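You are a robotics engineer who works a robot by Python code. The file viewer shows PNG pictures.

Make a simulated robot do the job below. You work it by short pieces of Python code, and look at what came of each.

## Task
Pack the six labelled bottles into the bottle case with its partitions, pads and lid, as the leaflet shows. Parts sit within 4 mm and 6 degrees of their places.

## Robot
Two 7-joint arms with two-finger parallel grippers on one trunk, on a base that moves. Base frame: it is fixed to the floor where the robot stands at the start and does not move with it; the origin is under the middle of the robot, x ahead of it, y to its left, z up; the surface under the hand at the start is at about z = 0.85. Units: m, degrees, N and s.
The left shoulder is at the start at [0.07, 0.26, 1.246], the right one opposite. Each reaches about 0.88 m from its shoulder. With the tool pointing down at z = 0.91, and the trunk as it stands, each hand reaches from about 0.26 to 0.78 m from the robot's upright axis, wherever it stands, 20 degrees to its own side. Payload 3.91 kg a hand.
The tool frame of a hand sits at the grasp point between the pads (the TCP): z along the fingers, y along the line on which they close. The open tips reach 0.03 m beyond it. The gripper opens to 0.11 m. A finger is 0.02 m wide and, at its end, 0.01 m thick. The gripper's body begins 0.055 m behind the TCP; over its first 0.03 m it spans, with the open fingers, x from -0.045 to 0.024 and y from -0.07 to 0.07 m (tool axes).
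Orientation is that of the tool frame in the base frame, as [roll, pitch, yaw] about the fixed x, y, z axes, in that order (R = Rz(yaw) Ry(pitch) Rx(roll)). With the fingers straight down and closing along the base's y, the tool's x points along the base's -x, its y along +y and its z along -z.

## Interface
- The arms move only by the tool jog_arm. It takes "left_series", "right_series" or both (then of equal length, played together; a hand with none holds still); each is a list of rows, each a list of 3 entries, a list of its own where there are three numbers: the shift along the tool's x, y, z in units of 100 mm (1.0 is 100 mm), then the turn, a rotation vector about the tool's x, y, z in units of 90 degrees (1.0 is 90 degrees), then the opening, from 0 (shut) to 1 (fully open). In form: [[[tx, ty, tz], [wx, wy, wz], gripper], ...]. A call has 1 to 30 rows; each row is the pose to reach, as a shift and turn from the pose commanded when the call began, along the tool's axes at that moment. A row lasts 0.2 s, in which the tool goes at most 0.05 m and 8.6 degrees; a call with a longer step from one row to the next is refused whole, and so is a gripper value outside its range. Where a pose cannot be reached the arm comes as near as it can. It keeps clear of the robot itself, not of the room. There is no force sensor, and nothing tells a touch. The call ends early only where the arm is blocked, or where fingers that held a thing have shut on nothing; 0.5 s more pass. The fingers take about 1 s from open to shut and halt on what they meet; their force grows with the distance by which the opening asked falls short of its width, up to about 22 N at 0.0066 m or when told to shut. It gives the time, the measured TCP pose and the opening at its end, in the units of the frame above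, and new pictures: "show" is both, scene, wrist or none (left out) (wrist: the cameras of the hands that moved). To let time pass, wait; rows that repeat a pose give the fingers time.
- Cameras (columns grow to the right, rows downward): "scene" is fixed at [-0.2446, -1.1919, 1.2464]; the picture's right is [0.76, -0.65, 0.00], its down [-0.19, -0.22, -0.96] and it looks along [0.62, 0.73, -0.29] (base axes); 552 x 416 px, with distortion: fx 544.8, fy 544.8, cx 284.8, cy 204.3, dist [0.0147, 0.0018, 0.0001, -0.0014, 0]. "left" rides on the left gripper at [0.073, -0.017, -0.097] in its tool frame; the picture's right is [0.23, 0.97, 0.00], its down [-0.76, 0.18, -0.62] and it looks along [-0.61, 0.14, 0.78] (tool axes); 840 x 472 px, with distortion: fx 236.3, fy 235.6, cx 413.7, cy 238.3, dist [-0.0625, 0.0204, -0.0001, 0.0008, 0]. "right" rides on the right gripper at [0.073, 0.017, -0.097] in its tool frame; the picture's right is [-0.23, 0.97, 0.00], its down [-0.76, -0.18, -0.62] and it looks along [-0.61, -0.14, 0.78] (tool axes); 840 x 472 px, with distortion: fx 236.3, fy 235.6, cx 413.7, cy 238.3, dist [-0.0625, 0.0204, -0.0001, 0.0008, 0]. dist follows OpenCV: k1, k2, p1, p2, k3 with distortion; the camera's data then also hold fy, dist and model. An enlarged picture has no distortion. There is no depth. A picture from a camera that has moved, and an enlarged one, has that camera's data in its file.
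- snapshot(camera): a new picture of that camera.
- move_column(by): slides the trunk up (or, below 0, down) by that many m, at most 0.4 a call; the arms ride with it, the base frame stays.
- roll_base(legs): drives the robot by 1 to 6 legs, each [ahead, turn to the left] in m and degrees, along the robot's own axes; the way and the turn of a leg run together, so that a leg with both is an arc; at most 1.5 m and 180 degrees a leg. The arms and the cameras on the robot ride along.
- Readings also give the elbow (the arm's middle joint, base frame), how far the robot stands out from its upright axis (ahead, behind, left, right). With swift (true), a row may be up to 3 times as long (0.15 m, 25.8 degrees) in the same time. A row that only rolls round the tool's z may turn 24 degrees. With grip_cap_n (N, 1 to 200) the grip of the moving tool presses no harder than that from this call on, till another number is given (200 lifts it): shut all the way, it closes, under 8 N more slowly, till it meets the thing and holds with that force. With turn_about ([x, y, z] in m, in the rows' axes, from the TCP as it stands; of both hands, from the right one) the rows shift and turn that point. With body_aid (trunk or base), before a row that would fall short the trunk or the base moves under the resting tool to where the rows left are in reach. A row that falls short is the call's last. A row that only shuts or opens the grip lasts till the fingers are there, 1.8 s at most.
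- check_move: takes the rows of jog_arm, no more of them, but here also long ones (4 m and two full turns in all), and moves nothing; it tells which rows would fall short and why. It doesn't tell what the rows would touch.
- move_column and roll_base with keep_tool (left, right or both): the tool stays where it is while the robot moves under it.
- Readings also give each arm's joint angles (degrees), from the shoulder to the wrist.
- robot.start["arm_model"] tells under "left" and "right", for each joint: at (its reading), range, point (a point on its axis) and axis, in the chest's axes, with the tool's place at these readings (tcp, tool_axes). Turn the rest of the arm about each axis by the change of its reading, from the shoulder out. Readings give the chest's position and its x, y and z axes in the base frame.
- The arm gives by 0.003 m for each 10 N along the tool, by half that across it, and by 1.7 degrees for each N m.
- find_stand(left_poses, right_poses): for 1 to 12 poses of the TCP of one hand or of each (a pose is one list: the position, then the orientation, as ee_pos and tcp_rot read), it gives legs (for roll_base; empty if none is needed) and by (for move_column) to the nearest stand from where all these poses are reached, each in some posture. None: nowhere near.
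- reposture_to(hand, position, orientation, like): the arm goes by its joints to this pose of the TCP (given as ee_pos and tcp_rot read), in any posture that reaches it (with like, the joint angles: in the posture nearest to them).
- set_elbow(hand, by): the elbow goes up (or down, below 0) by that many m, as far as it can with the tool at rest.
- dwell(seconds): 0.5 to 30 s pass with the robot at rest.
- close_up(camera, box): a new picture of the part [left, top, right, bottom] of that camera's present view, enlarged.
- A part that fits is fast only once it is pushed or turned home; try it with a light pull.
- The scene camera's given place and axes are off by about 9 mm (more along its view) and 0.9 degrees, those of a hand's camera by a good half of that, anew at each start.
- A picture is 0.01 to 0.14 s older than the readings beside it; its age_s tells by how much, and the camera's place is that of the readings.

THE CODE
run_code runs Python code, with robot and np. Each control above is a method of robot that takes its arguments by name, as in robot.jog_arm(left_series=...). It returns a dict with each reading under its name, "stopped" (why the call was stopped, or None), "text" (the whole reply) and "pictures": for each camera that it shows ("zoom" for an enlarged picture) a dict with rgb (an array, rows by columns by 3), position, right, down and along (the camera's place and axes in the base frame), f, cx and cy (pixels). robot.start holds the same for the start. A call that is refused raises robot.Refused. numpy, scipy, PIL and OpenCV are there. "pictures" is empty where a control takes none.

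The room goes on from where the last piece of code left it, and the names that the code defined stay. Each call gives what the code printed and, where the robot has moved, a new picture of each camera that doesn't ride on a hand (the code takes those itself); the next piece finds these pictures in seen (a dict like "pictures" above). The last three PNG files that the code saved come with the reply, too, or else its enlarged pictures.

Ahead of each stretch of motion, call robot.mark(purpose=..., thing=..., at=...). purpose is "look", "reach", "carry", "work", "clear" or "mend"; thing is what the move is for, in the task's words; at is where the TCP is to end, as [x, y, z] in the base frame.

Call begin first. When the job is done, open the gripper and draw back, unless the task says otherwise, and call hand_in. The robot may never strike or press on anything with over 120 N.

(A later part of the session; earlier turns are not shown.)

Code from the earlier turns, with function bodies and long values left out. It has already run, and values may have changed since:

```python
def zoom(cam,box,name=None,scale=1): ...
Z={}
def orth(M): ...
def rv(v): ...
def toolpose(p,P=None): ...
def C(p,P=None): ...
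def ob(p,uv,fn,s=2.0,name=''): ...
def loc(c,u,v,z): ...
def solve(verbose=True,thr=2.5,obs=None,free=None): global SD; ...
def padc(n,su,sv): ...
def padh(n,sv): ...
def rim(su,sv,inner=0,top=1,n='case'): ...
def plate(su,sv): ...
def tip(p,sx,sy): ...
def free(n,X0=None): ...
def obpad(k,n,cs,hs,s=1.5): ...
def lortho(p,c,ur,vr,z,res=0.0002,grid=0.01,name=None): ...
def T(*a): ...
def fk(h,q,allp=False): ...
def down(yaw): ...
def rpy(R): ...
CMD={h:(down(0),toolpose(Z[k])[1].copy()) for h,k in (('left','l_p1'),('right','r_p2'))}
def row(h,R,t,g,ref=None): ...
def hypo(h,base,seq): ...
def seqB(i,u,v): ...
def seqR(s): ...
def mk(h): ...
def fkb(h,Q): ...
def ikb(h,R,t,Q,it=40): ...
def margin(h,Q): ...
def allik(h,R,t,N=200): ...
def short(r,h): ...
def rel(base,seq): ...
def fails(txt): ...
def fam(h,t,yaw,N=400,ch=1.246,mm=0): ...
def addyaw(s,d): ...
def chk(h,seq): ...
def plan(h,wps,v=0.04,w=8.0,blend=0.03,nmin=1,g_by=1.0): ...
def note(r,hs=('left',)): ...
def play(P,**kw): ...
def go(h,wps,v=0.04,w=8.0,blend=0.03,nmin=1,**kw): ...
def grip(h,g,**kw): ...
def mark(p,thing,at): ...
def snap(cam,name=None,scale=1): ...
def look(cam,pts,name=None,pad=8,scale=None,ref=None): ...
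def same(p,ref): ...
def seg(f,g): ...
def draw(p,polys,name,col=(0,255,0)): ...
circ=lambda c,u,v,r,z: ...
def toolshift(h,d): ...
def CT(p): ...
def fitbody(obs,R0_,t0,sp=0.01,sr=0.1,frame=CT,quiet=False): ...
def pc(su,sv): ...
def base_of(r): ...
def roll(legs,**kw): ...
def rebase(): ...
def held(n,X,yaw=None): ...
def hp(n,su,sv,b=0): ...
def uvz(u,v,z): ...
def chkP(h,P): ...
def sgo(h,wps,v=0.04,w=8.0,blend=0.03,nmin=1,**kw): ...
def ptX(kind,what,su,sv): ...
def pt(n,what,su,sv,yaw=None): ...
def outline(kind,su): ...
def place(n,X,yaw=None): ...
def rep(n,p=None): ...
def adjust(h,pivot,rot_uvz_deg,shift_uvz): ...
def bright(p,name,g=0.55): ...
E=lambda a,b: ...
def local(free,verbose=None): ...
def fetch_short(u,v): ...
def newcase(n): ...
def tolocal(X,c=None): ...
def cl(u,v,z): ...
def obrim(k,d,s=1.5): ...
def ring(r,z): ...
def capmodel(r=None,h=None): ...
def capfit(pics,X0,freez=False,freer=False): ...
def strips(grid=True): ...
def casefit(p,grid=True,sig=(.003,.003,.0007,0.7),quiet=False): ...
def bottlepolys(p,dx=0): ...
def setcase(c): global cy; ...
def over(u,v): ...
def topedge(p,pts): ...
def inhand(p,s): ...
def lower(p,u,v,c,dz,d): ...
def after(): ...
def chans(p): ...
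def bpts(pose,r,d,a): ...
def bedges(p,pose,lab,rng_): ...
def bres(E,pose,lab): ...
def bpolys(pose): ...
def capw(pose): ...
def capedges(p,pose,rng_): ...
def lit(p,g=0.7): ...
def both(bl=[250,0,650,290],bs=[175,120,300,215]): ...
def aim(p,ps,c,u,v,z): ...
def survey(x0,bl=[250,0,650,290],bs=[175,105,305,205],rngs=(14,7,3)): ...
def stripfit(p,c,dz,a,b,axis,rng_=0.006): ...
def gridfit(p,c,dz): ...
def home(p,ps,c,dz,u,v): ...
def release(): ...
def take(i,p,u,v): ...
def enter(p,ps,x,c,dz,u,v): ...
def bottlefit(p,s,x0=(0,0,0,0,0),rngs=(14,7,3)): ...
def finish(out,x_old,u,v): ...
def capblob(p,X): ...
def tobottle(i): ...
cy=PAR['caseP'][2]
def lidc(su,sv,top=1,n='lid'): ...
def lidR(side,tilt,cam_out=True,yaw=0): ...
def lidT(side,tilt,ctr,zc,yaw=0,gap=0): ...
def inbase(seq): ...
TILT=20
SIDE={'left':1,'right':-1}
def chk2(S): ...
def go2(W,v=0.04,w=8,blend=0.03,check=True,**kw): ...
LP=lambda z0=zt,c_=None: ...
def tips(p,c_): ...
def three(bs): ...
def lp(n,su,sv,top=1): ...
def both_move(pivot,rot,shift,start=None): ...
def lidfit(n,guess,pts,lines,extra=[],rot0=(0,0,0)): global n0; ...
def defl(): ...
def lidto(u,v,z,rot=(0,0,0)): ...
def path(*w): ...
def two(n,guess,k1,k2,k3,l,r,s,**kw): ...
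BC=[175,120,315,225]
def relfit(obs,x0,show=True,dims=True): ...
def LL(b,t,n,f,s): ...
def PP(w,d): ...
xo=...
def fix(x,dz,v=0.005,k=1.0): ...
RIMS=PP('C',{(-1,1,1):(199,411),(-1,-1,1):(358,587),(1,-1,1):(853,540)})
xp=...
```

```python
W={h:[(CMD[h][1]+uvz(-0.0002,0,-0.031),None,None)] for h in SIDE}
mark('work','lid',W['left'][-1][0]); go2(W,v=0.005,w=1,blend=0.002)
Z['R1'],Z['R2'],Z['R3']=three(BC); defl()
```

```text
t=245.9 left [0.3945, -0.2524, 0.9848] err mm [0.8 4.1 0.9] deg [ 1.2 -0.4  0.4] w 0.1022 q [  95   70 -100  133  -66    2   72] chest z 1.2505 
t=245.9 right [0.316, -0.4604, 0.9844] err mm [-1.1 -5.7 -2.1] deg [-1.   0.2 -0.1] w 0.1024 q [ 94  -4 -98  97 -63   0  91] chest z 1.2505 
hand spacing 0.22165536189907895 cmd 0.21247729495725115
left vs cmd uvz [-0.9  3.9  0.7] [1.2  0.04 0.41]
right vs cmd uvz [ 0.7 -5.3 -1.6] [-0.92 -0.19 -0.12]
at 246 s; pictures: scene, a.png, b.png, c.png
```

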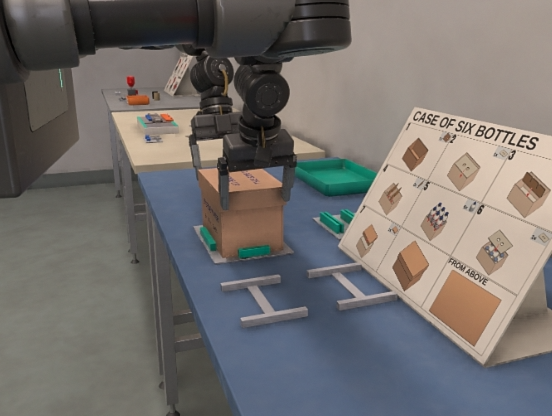

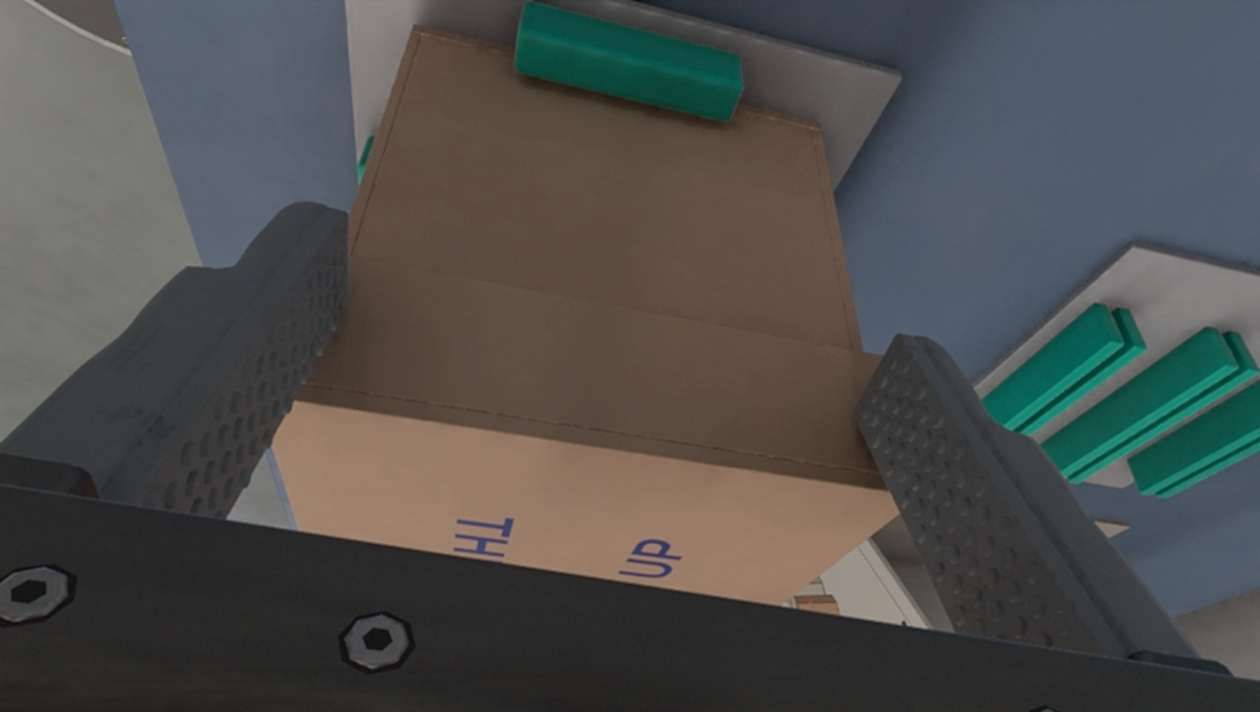

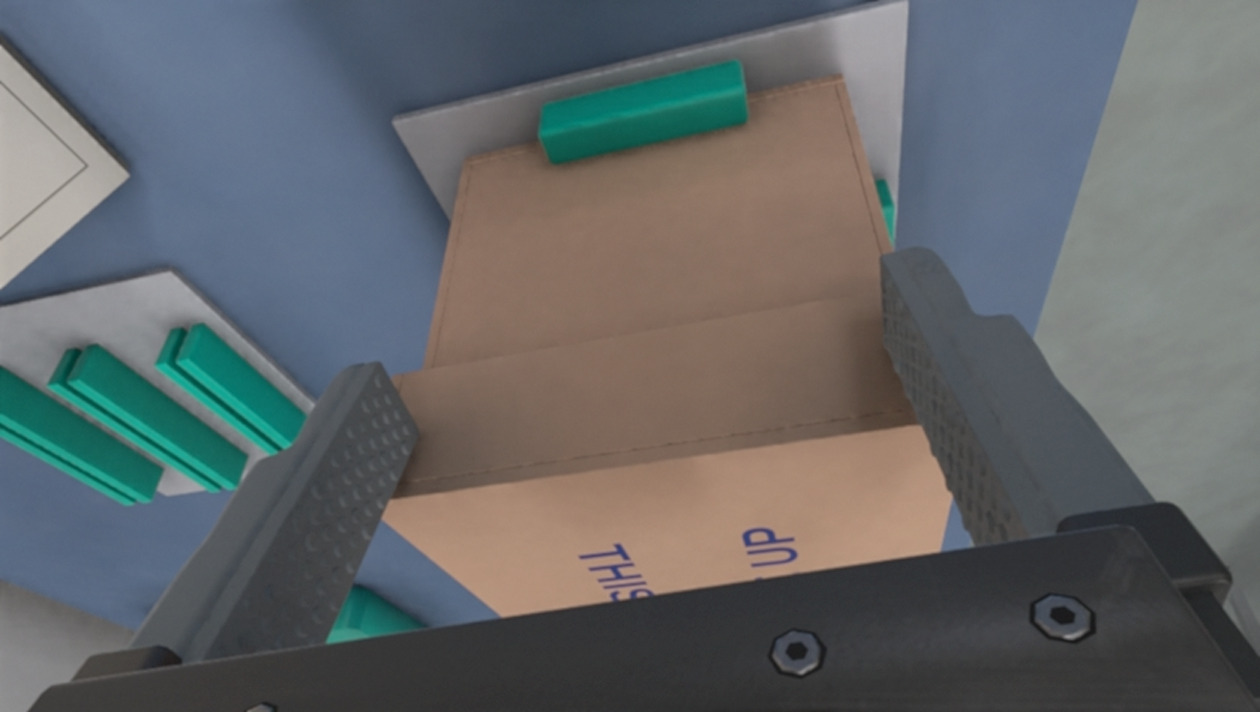

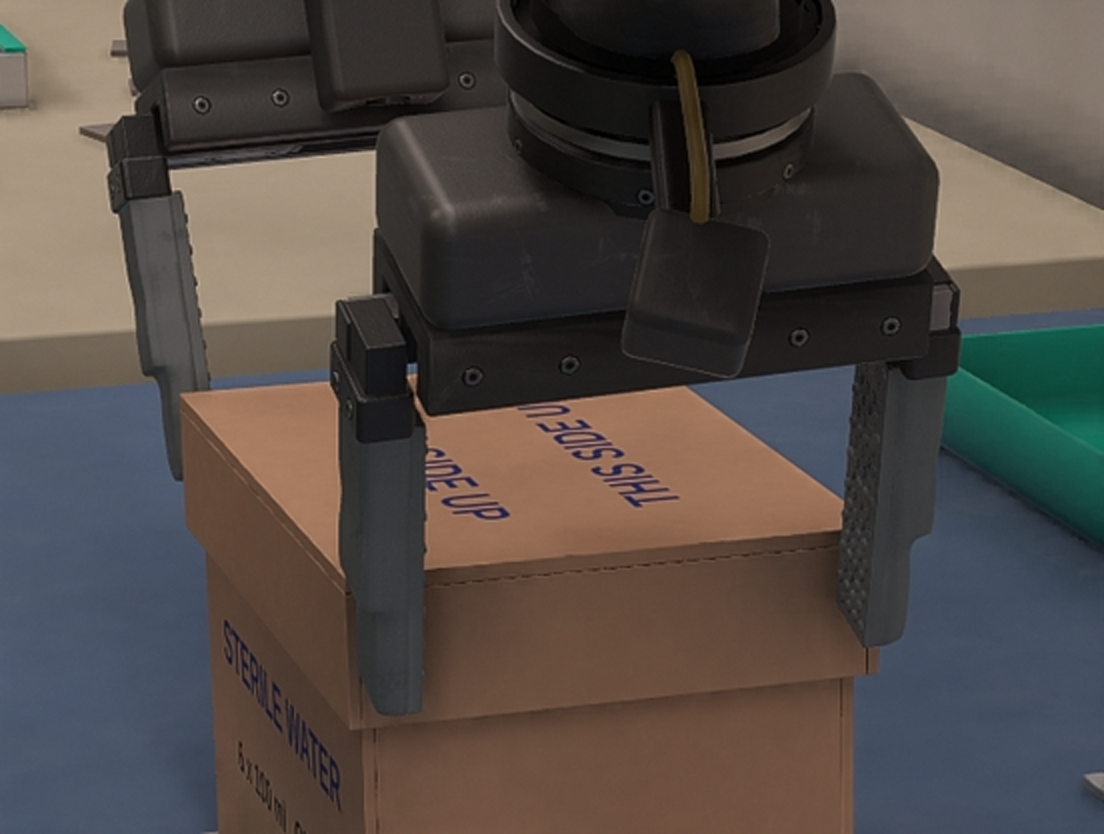

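```python
xr=relfit({'R1':LL([(349,258),(882,356)],[(294,401),(887,490)],[(273,448),(298,528)],[(898,514),(783,604)],1)+PP('C',{(1,1,0):(822,123),(-1,1,0):(413,25)})+[('C',(-1,1,1),(-1,1,0),[(351,210)]),('C',(1,1,1),(1,1,0),[(864,350)])],
 'R2':LL([(392,377),(878,292)],[(393,499),(919,425)],[(950,497),(942,549)],[(383,521),(500,616)],-1)+PP('C',{(-1,-1,0):(842,73),(1,-1,0):(465,159)})+[('C',(-1,-1,1),(-1,-1,0),[(893,247)]),('C',(1,-1,1),(1,-1,0),[(423,369)])],
 'R3':PP('L',{(-1,1,1):(180,394),(-1,1,0):(186,527),(-1,-1,0):(349,729),(1,-1,0):(879,672)})+[('L',(-1,-1,1),(1,-1,1),[(428,571),(840,529)])]+RIMS},[0,0,0.945])
print('lid top above rim, mm',(xr[2]+0.0355-0.9755)*1000)
zoom('scene',[335,100,552,370],'leaf.png',2)
```

```text
rms px 0.78 max 2.4
lid u,v,z-zrim mm [  0.11  -0.77 -31.51] +- [0.14 0.31 0.22] rot [-0.13  0.08  0.14] +- [0.12 0.11 0.09]
dims lid [184.2 126.2  35.3] case [175.5 117.9]
R1 [ 0.1 -0.1  0.3] [ 0.02 -0.11  0.13]
   tips in lid [[54.1, 92.1, 17.6], [-56.0, 92.0, 13.5]]
R2 [-0.1  0.3 -0.7] [0.18 0.03 0.16]
   tips in lid [[-54.6, -91.7, 13.8], [55.7, -91.6, 18.3]]
R3 [ 0.1  0.1 -0.1] [ 0.   -0.02 -0.  ]
lid top above rim, mm 3.993229600956383
at 246 s; pictures: leaf.png
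```

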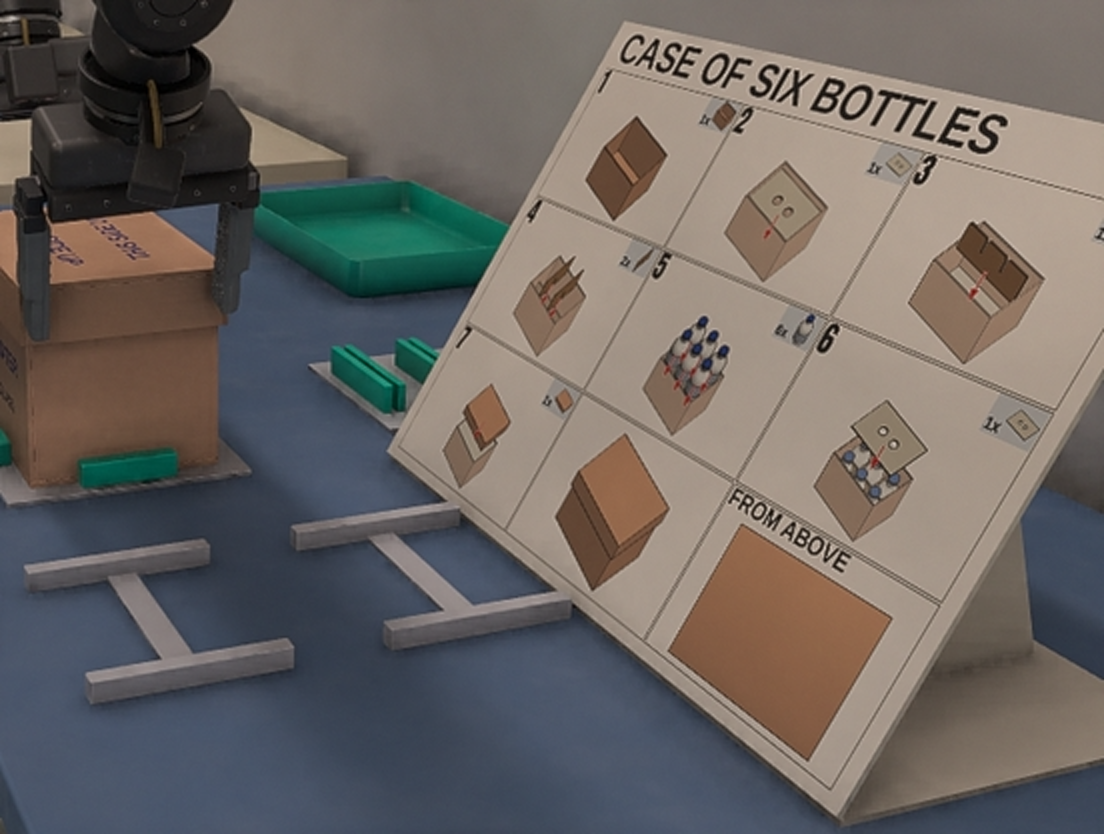

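```python
ctr=cl(0,-0.0004,0)
W={h:[(lidT(sd,TILT,ctr,0.9605,cy,0.006),None,None),(lidT(sd,TILT,ctr,0.995,cy,0.005),lidR(sd,TILT,True,cy),None),(lidT(sd,TILT,ctr,0.998,cy,-0.029),None,None),(lidT(sd,TILT,ctr,0.9815,cy,-0.029),None,None)] for h,sd in SIDE.items()}
for h in SIDE: print(tolocal(CMD[h][1]),[tolocal(w[0]).round(4).tolist() for w in W[h]])
mark('work','lid',W['left'][-1][0]); go2(W,v=0.009,w=3,blend=0.008)
Z['S1'],Z['S2'],Z['S3']=three(BC); defl()
```

```text
[-0.0009  0.1067  0.9839] [[0.0, 0.1174, 0.9853], [-0.0, 0.1164, 1.0198], [0.0, 0.0824, 1.0228], [0.0, 0.0824, 1.0063]]
[-0.0009 -0.1057  0.9865] [[-0.0, -0.1182, 0.9853], [-0.0, -0.1172, 1.0198], [-0.0, -0.0832, 1.0228], [-0.0, -0.0832, 1.0063]]
t=248.9 left [0.3854, -0.2792, 1.0098] err mm [-0.4  0.3  3.5] deg [-0.1 -0.1  0.2] w 0.1019 q [ 100   66 -100  134  -67    6   79] chest z 1.2485 
t=248.9 right [0.326, -0.432, 1.011] err mm [-0.   2.   4.7] deg [-0.2 -0.2  0.1] w 0.1024 q [ 96  -7 -96  93 -63   5  92] chest z 1.2485 
hand spacing 0.1635598973246326 cmd 0.1656776582008056
left vs cmd uvz [-0.7 -0.1  3.4] [-0.16 -0.12  0.13]
right vs cmd uvz [-0.4  2.   3.6] [-0.03 -0.23  0.19]
at 249 s; pictures: scene, a.png, b.png, c.png
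```

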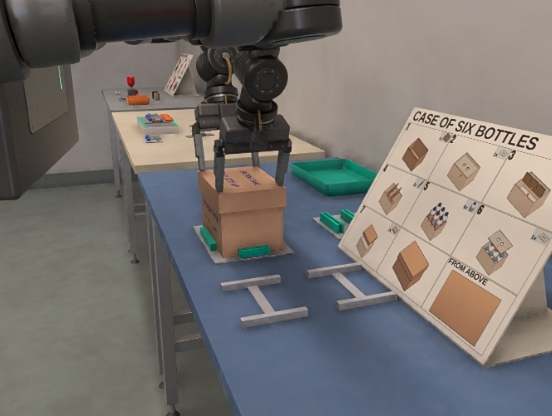

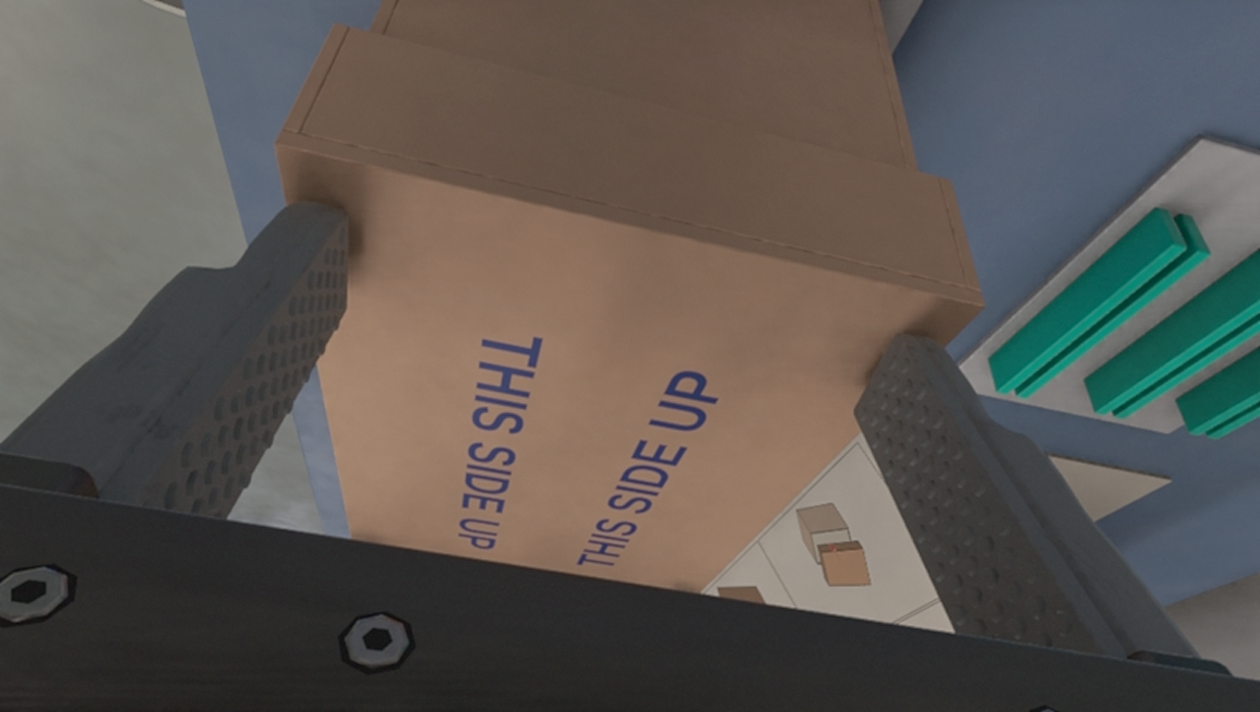

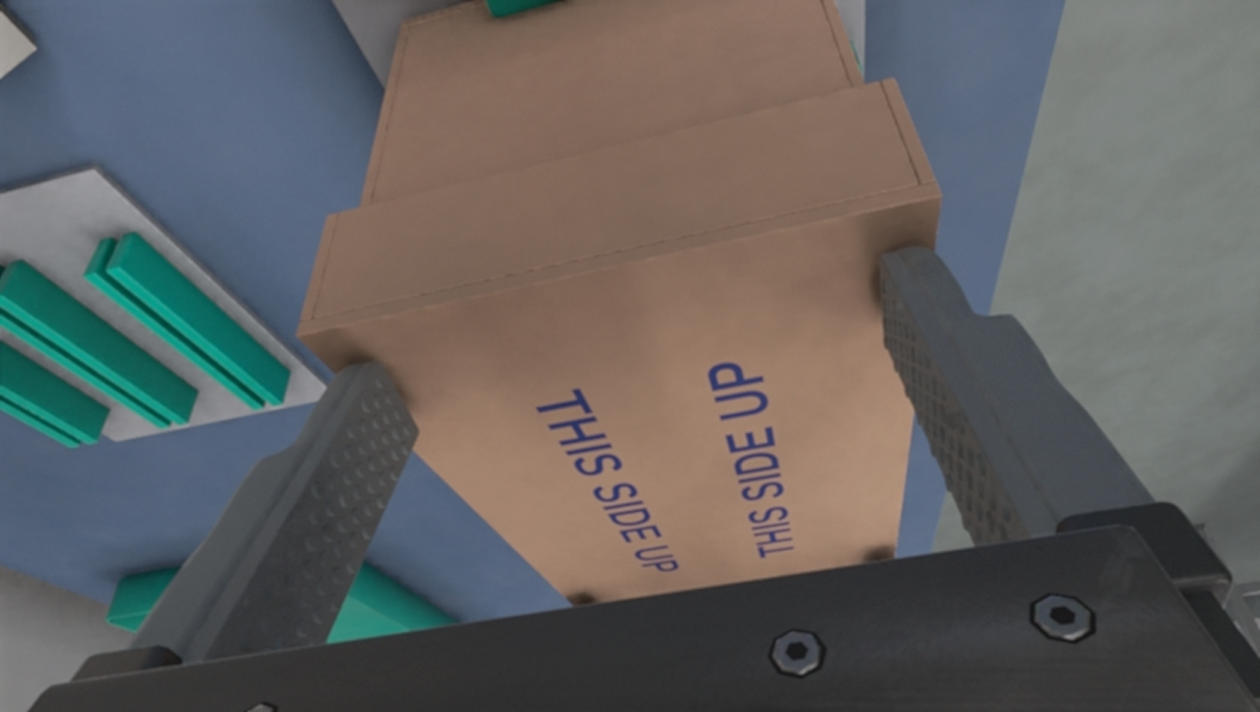

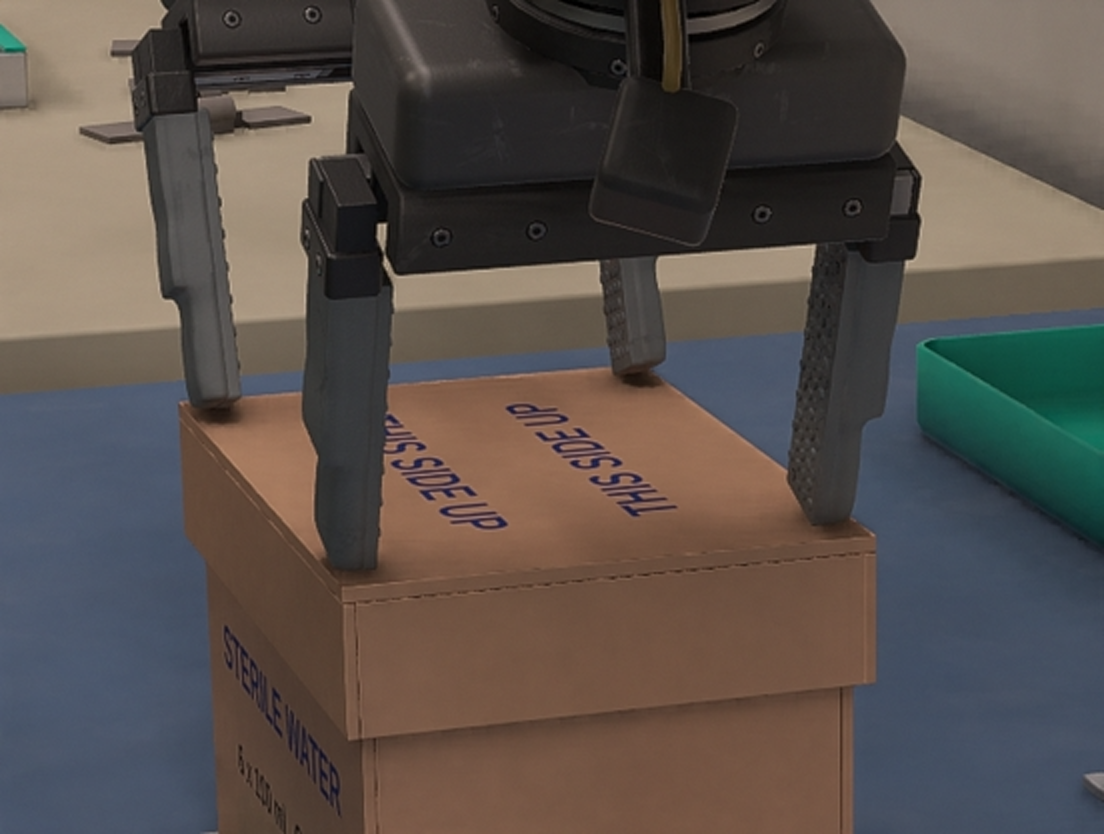

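```python
W={h:[(CMD[h][1]+uvz(0,0,0.04),None,None),(CMD[h][1]+uvz(0.0 if sd>0 else -0.02,sd*0.07,0.15),None,1.0)] for h,sd in SIDE.items()}
mark('clear','lid',W['left'][-1][0]); go2(W,v=0.03,w=5,blend=0.02)
Z['T1'],Z['T2'],Z['T3']=three(BC)
```

```text
t=251.1 left [0.4116, -0.2138, 1.1581] err mm [0.6 0.4 1.8] deg [-0.2  0.2  0.2] w 0.1083 q [ 135   72 -109  128  -81   33   72] chest z 1.2503 
t=251.1 right [0.2817, -0.4917, 1.1563] err mm [-0.4  0.4  0. ] deg [-0.1 -0.3  0. ] w 0.1092 q [110   5 -84 105 -71  19  98] chest z 1.2503 
hand spacing 0.3067488227256166 cmd 0.3063312434655148
at 251 s; pictures: scene, a.png, b.png, c.png
```

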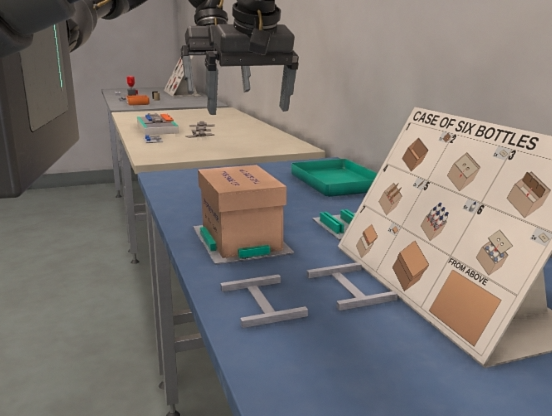

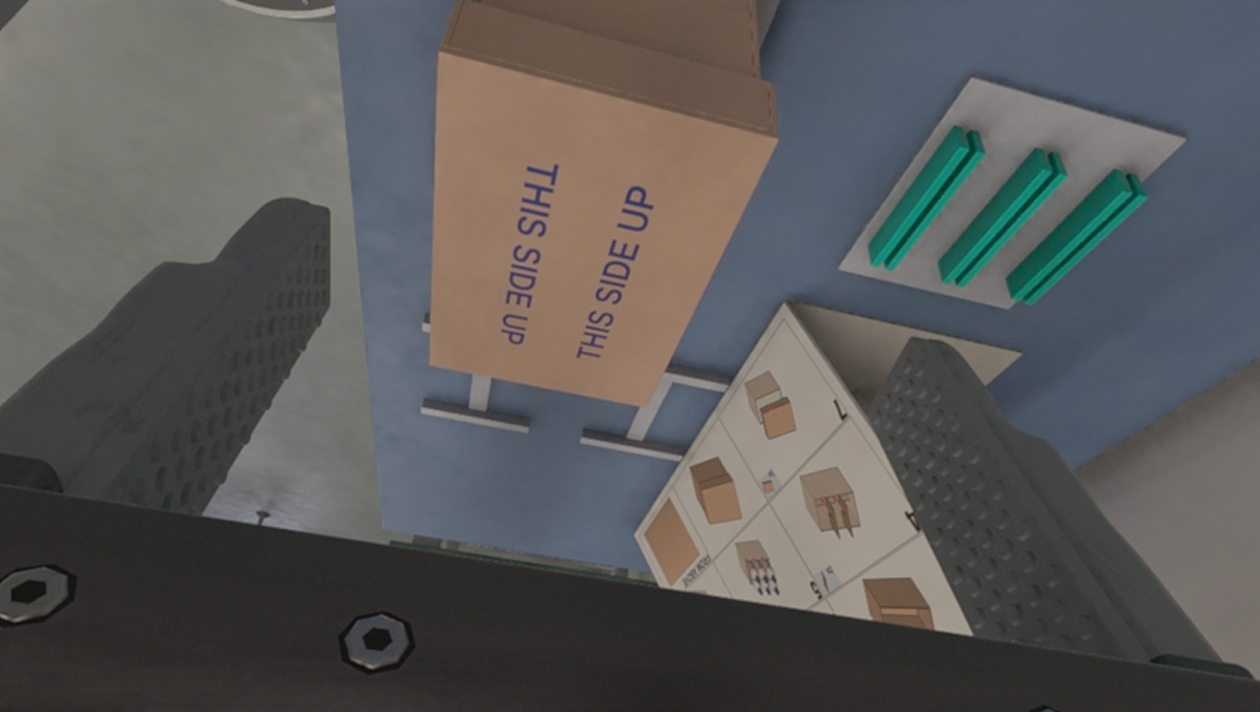

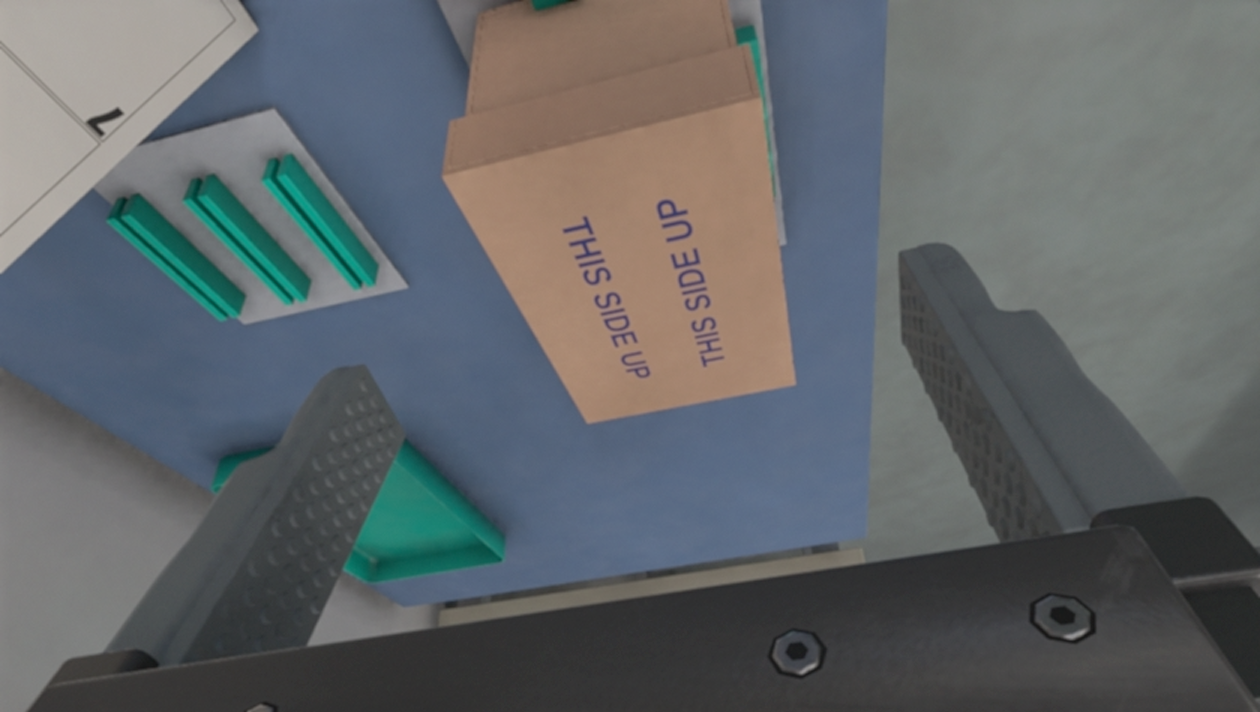

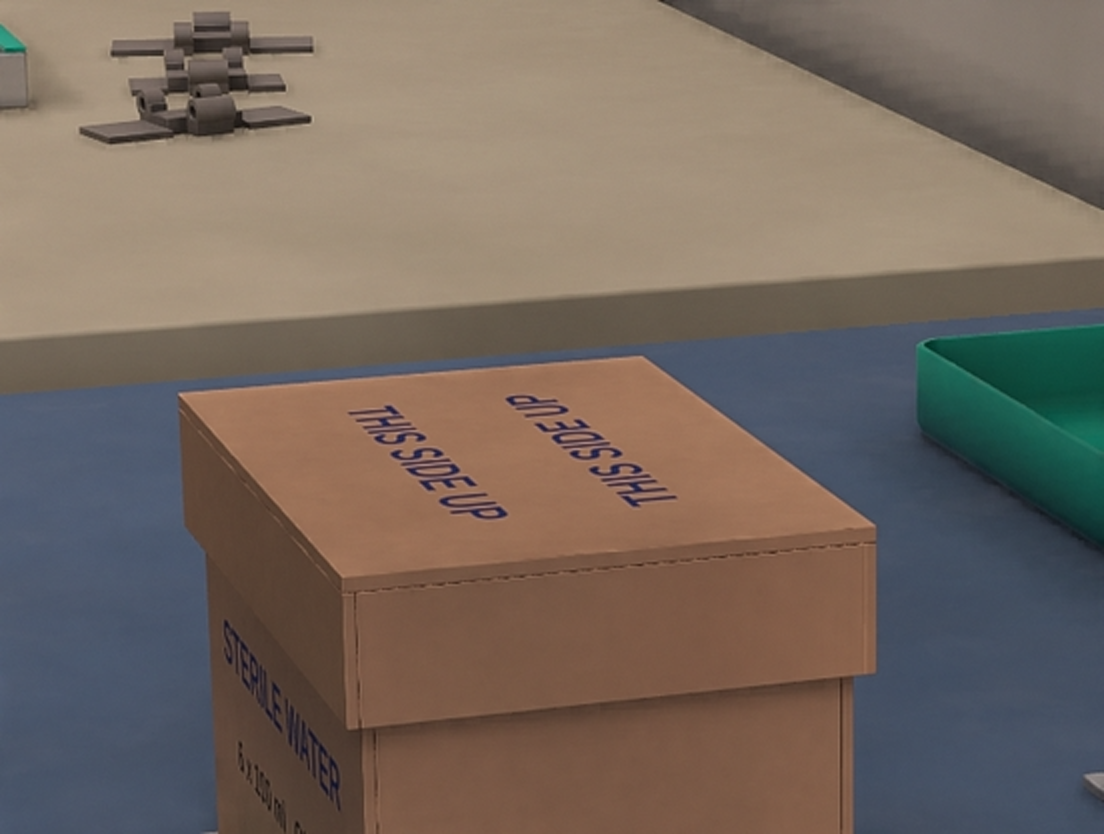

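```python
xt=relfit({'T1':PP('L',{(-1,1,1):(438,52),(1,1,1):(778,140),(1,1,0):(775,84),(-1,-1,1):(430,365),(1,-1,1):(646,407)}),
 'T2':PP('L',{(1,-1,1):(443,177),(-1,-1,1):(761,97),(-1,1,1):(796,384),(1,1,1):(588,423),(1,-1,0):(449,121),(-1,-1,0):(749,43)}),
 'T3':PP('L',{(-1,1,1):(178,394),(1,1,1):(641,356),(-1,-1,1):(341,578),(1,-1,1):(876,526),(-1,1,0):(184,526),(-1,-1,0):(346,729),(1,-1,0):(876,672)})+RIMS},[0,0,0.945])
zoom('scene',[170,140,390,305],'end.png',2)
```

```text
rms px 0.37 max 0.9
lid u,v,z-zrim mm [ -0.49  -0.83 -31.19] +- [0.3  0.86 0.33] rot [-0.   -0.13 -0.  ] +- [0.11 0.14 0.11]
dims lid [184.2 126.2  35.4] case [175.5 117.6]
T1 [ 0.5 -0.4 -0.7] [0.23 0.03 0.12]
   tips in lid [[59.2, 134.2, 188.8], [-57.1, 133.8, 189.3]]
T2 [ 0.5 -0.1 -0.5] [-0.14 -0.07  0.1 ]
   tips in lid [[-78.3, -133.0, 186.8], [38.9, -132.8, 187.0]]
T3 [-0.  -0.1 -0.1] [-0.05  0.1   0.06]
at 251 s; pictures: end.png
```

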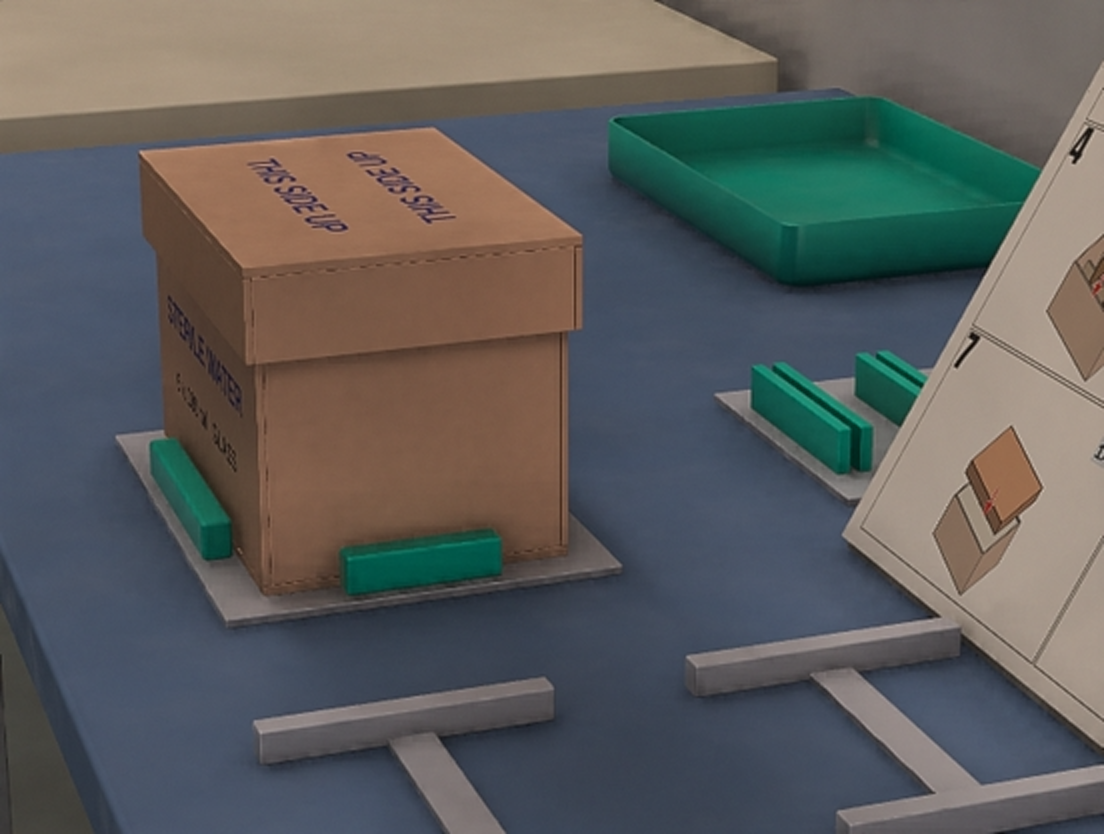

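Request:
hand_in()

```text
Handed in.
```

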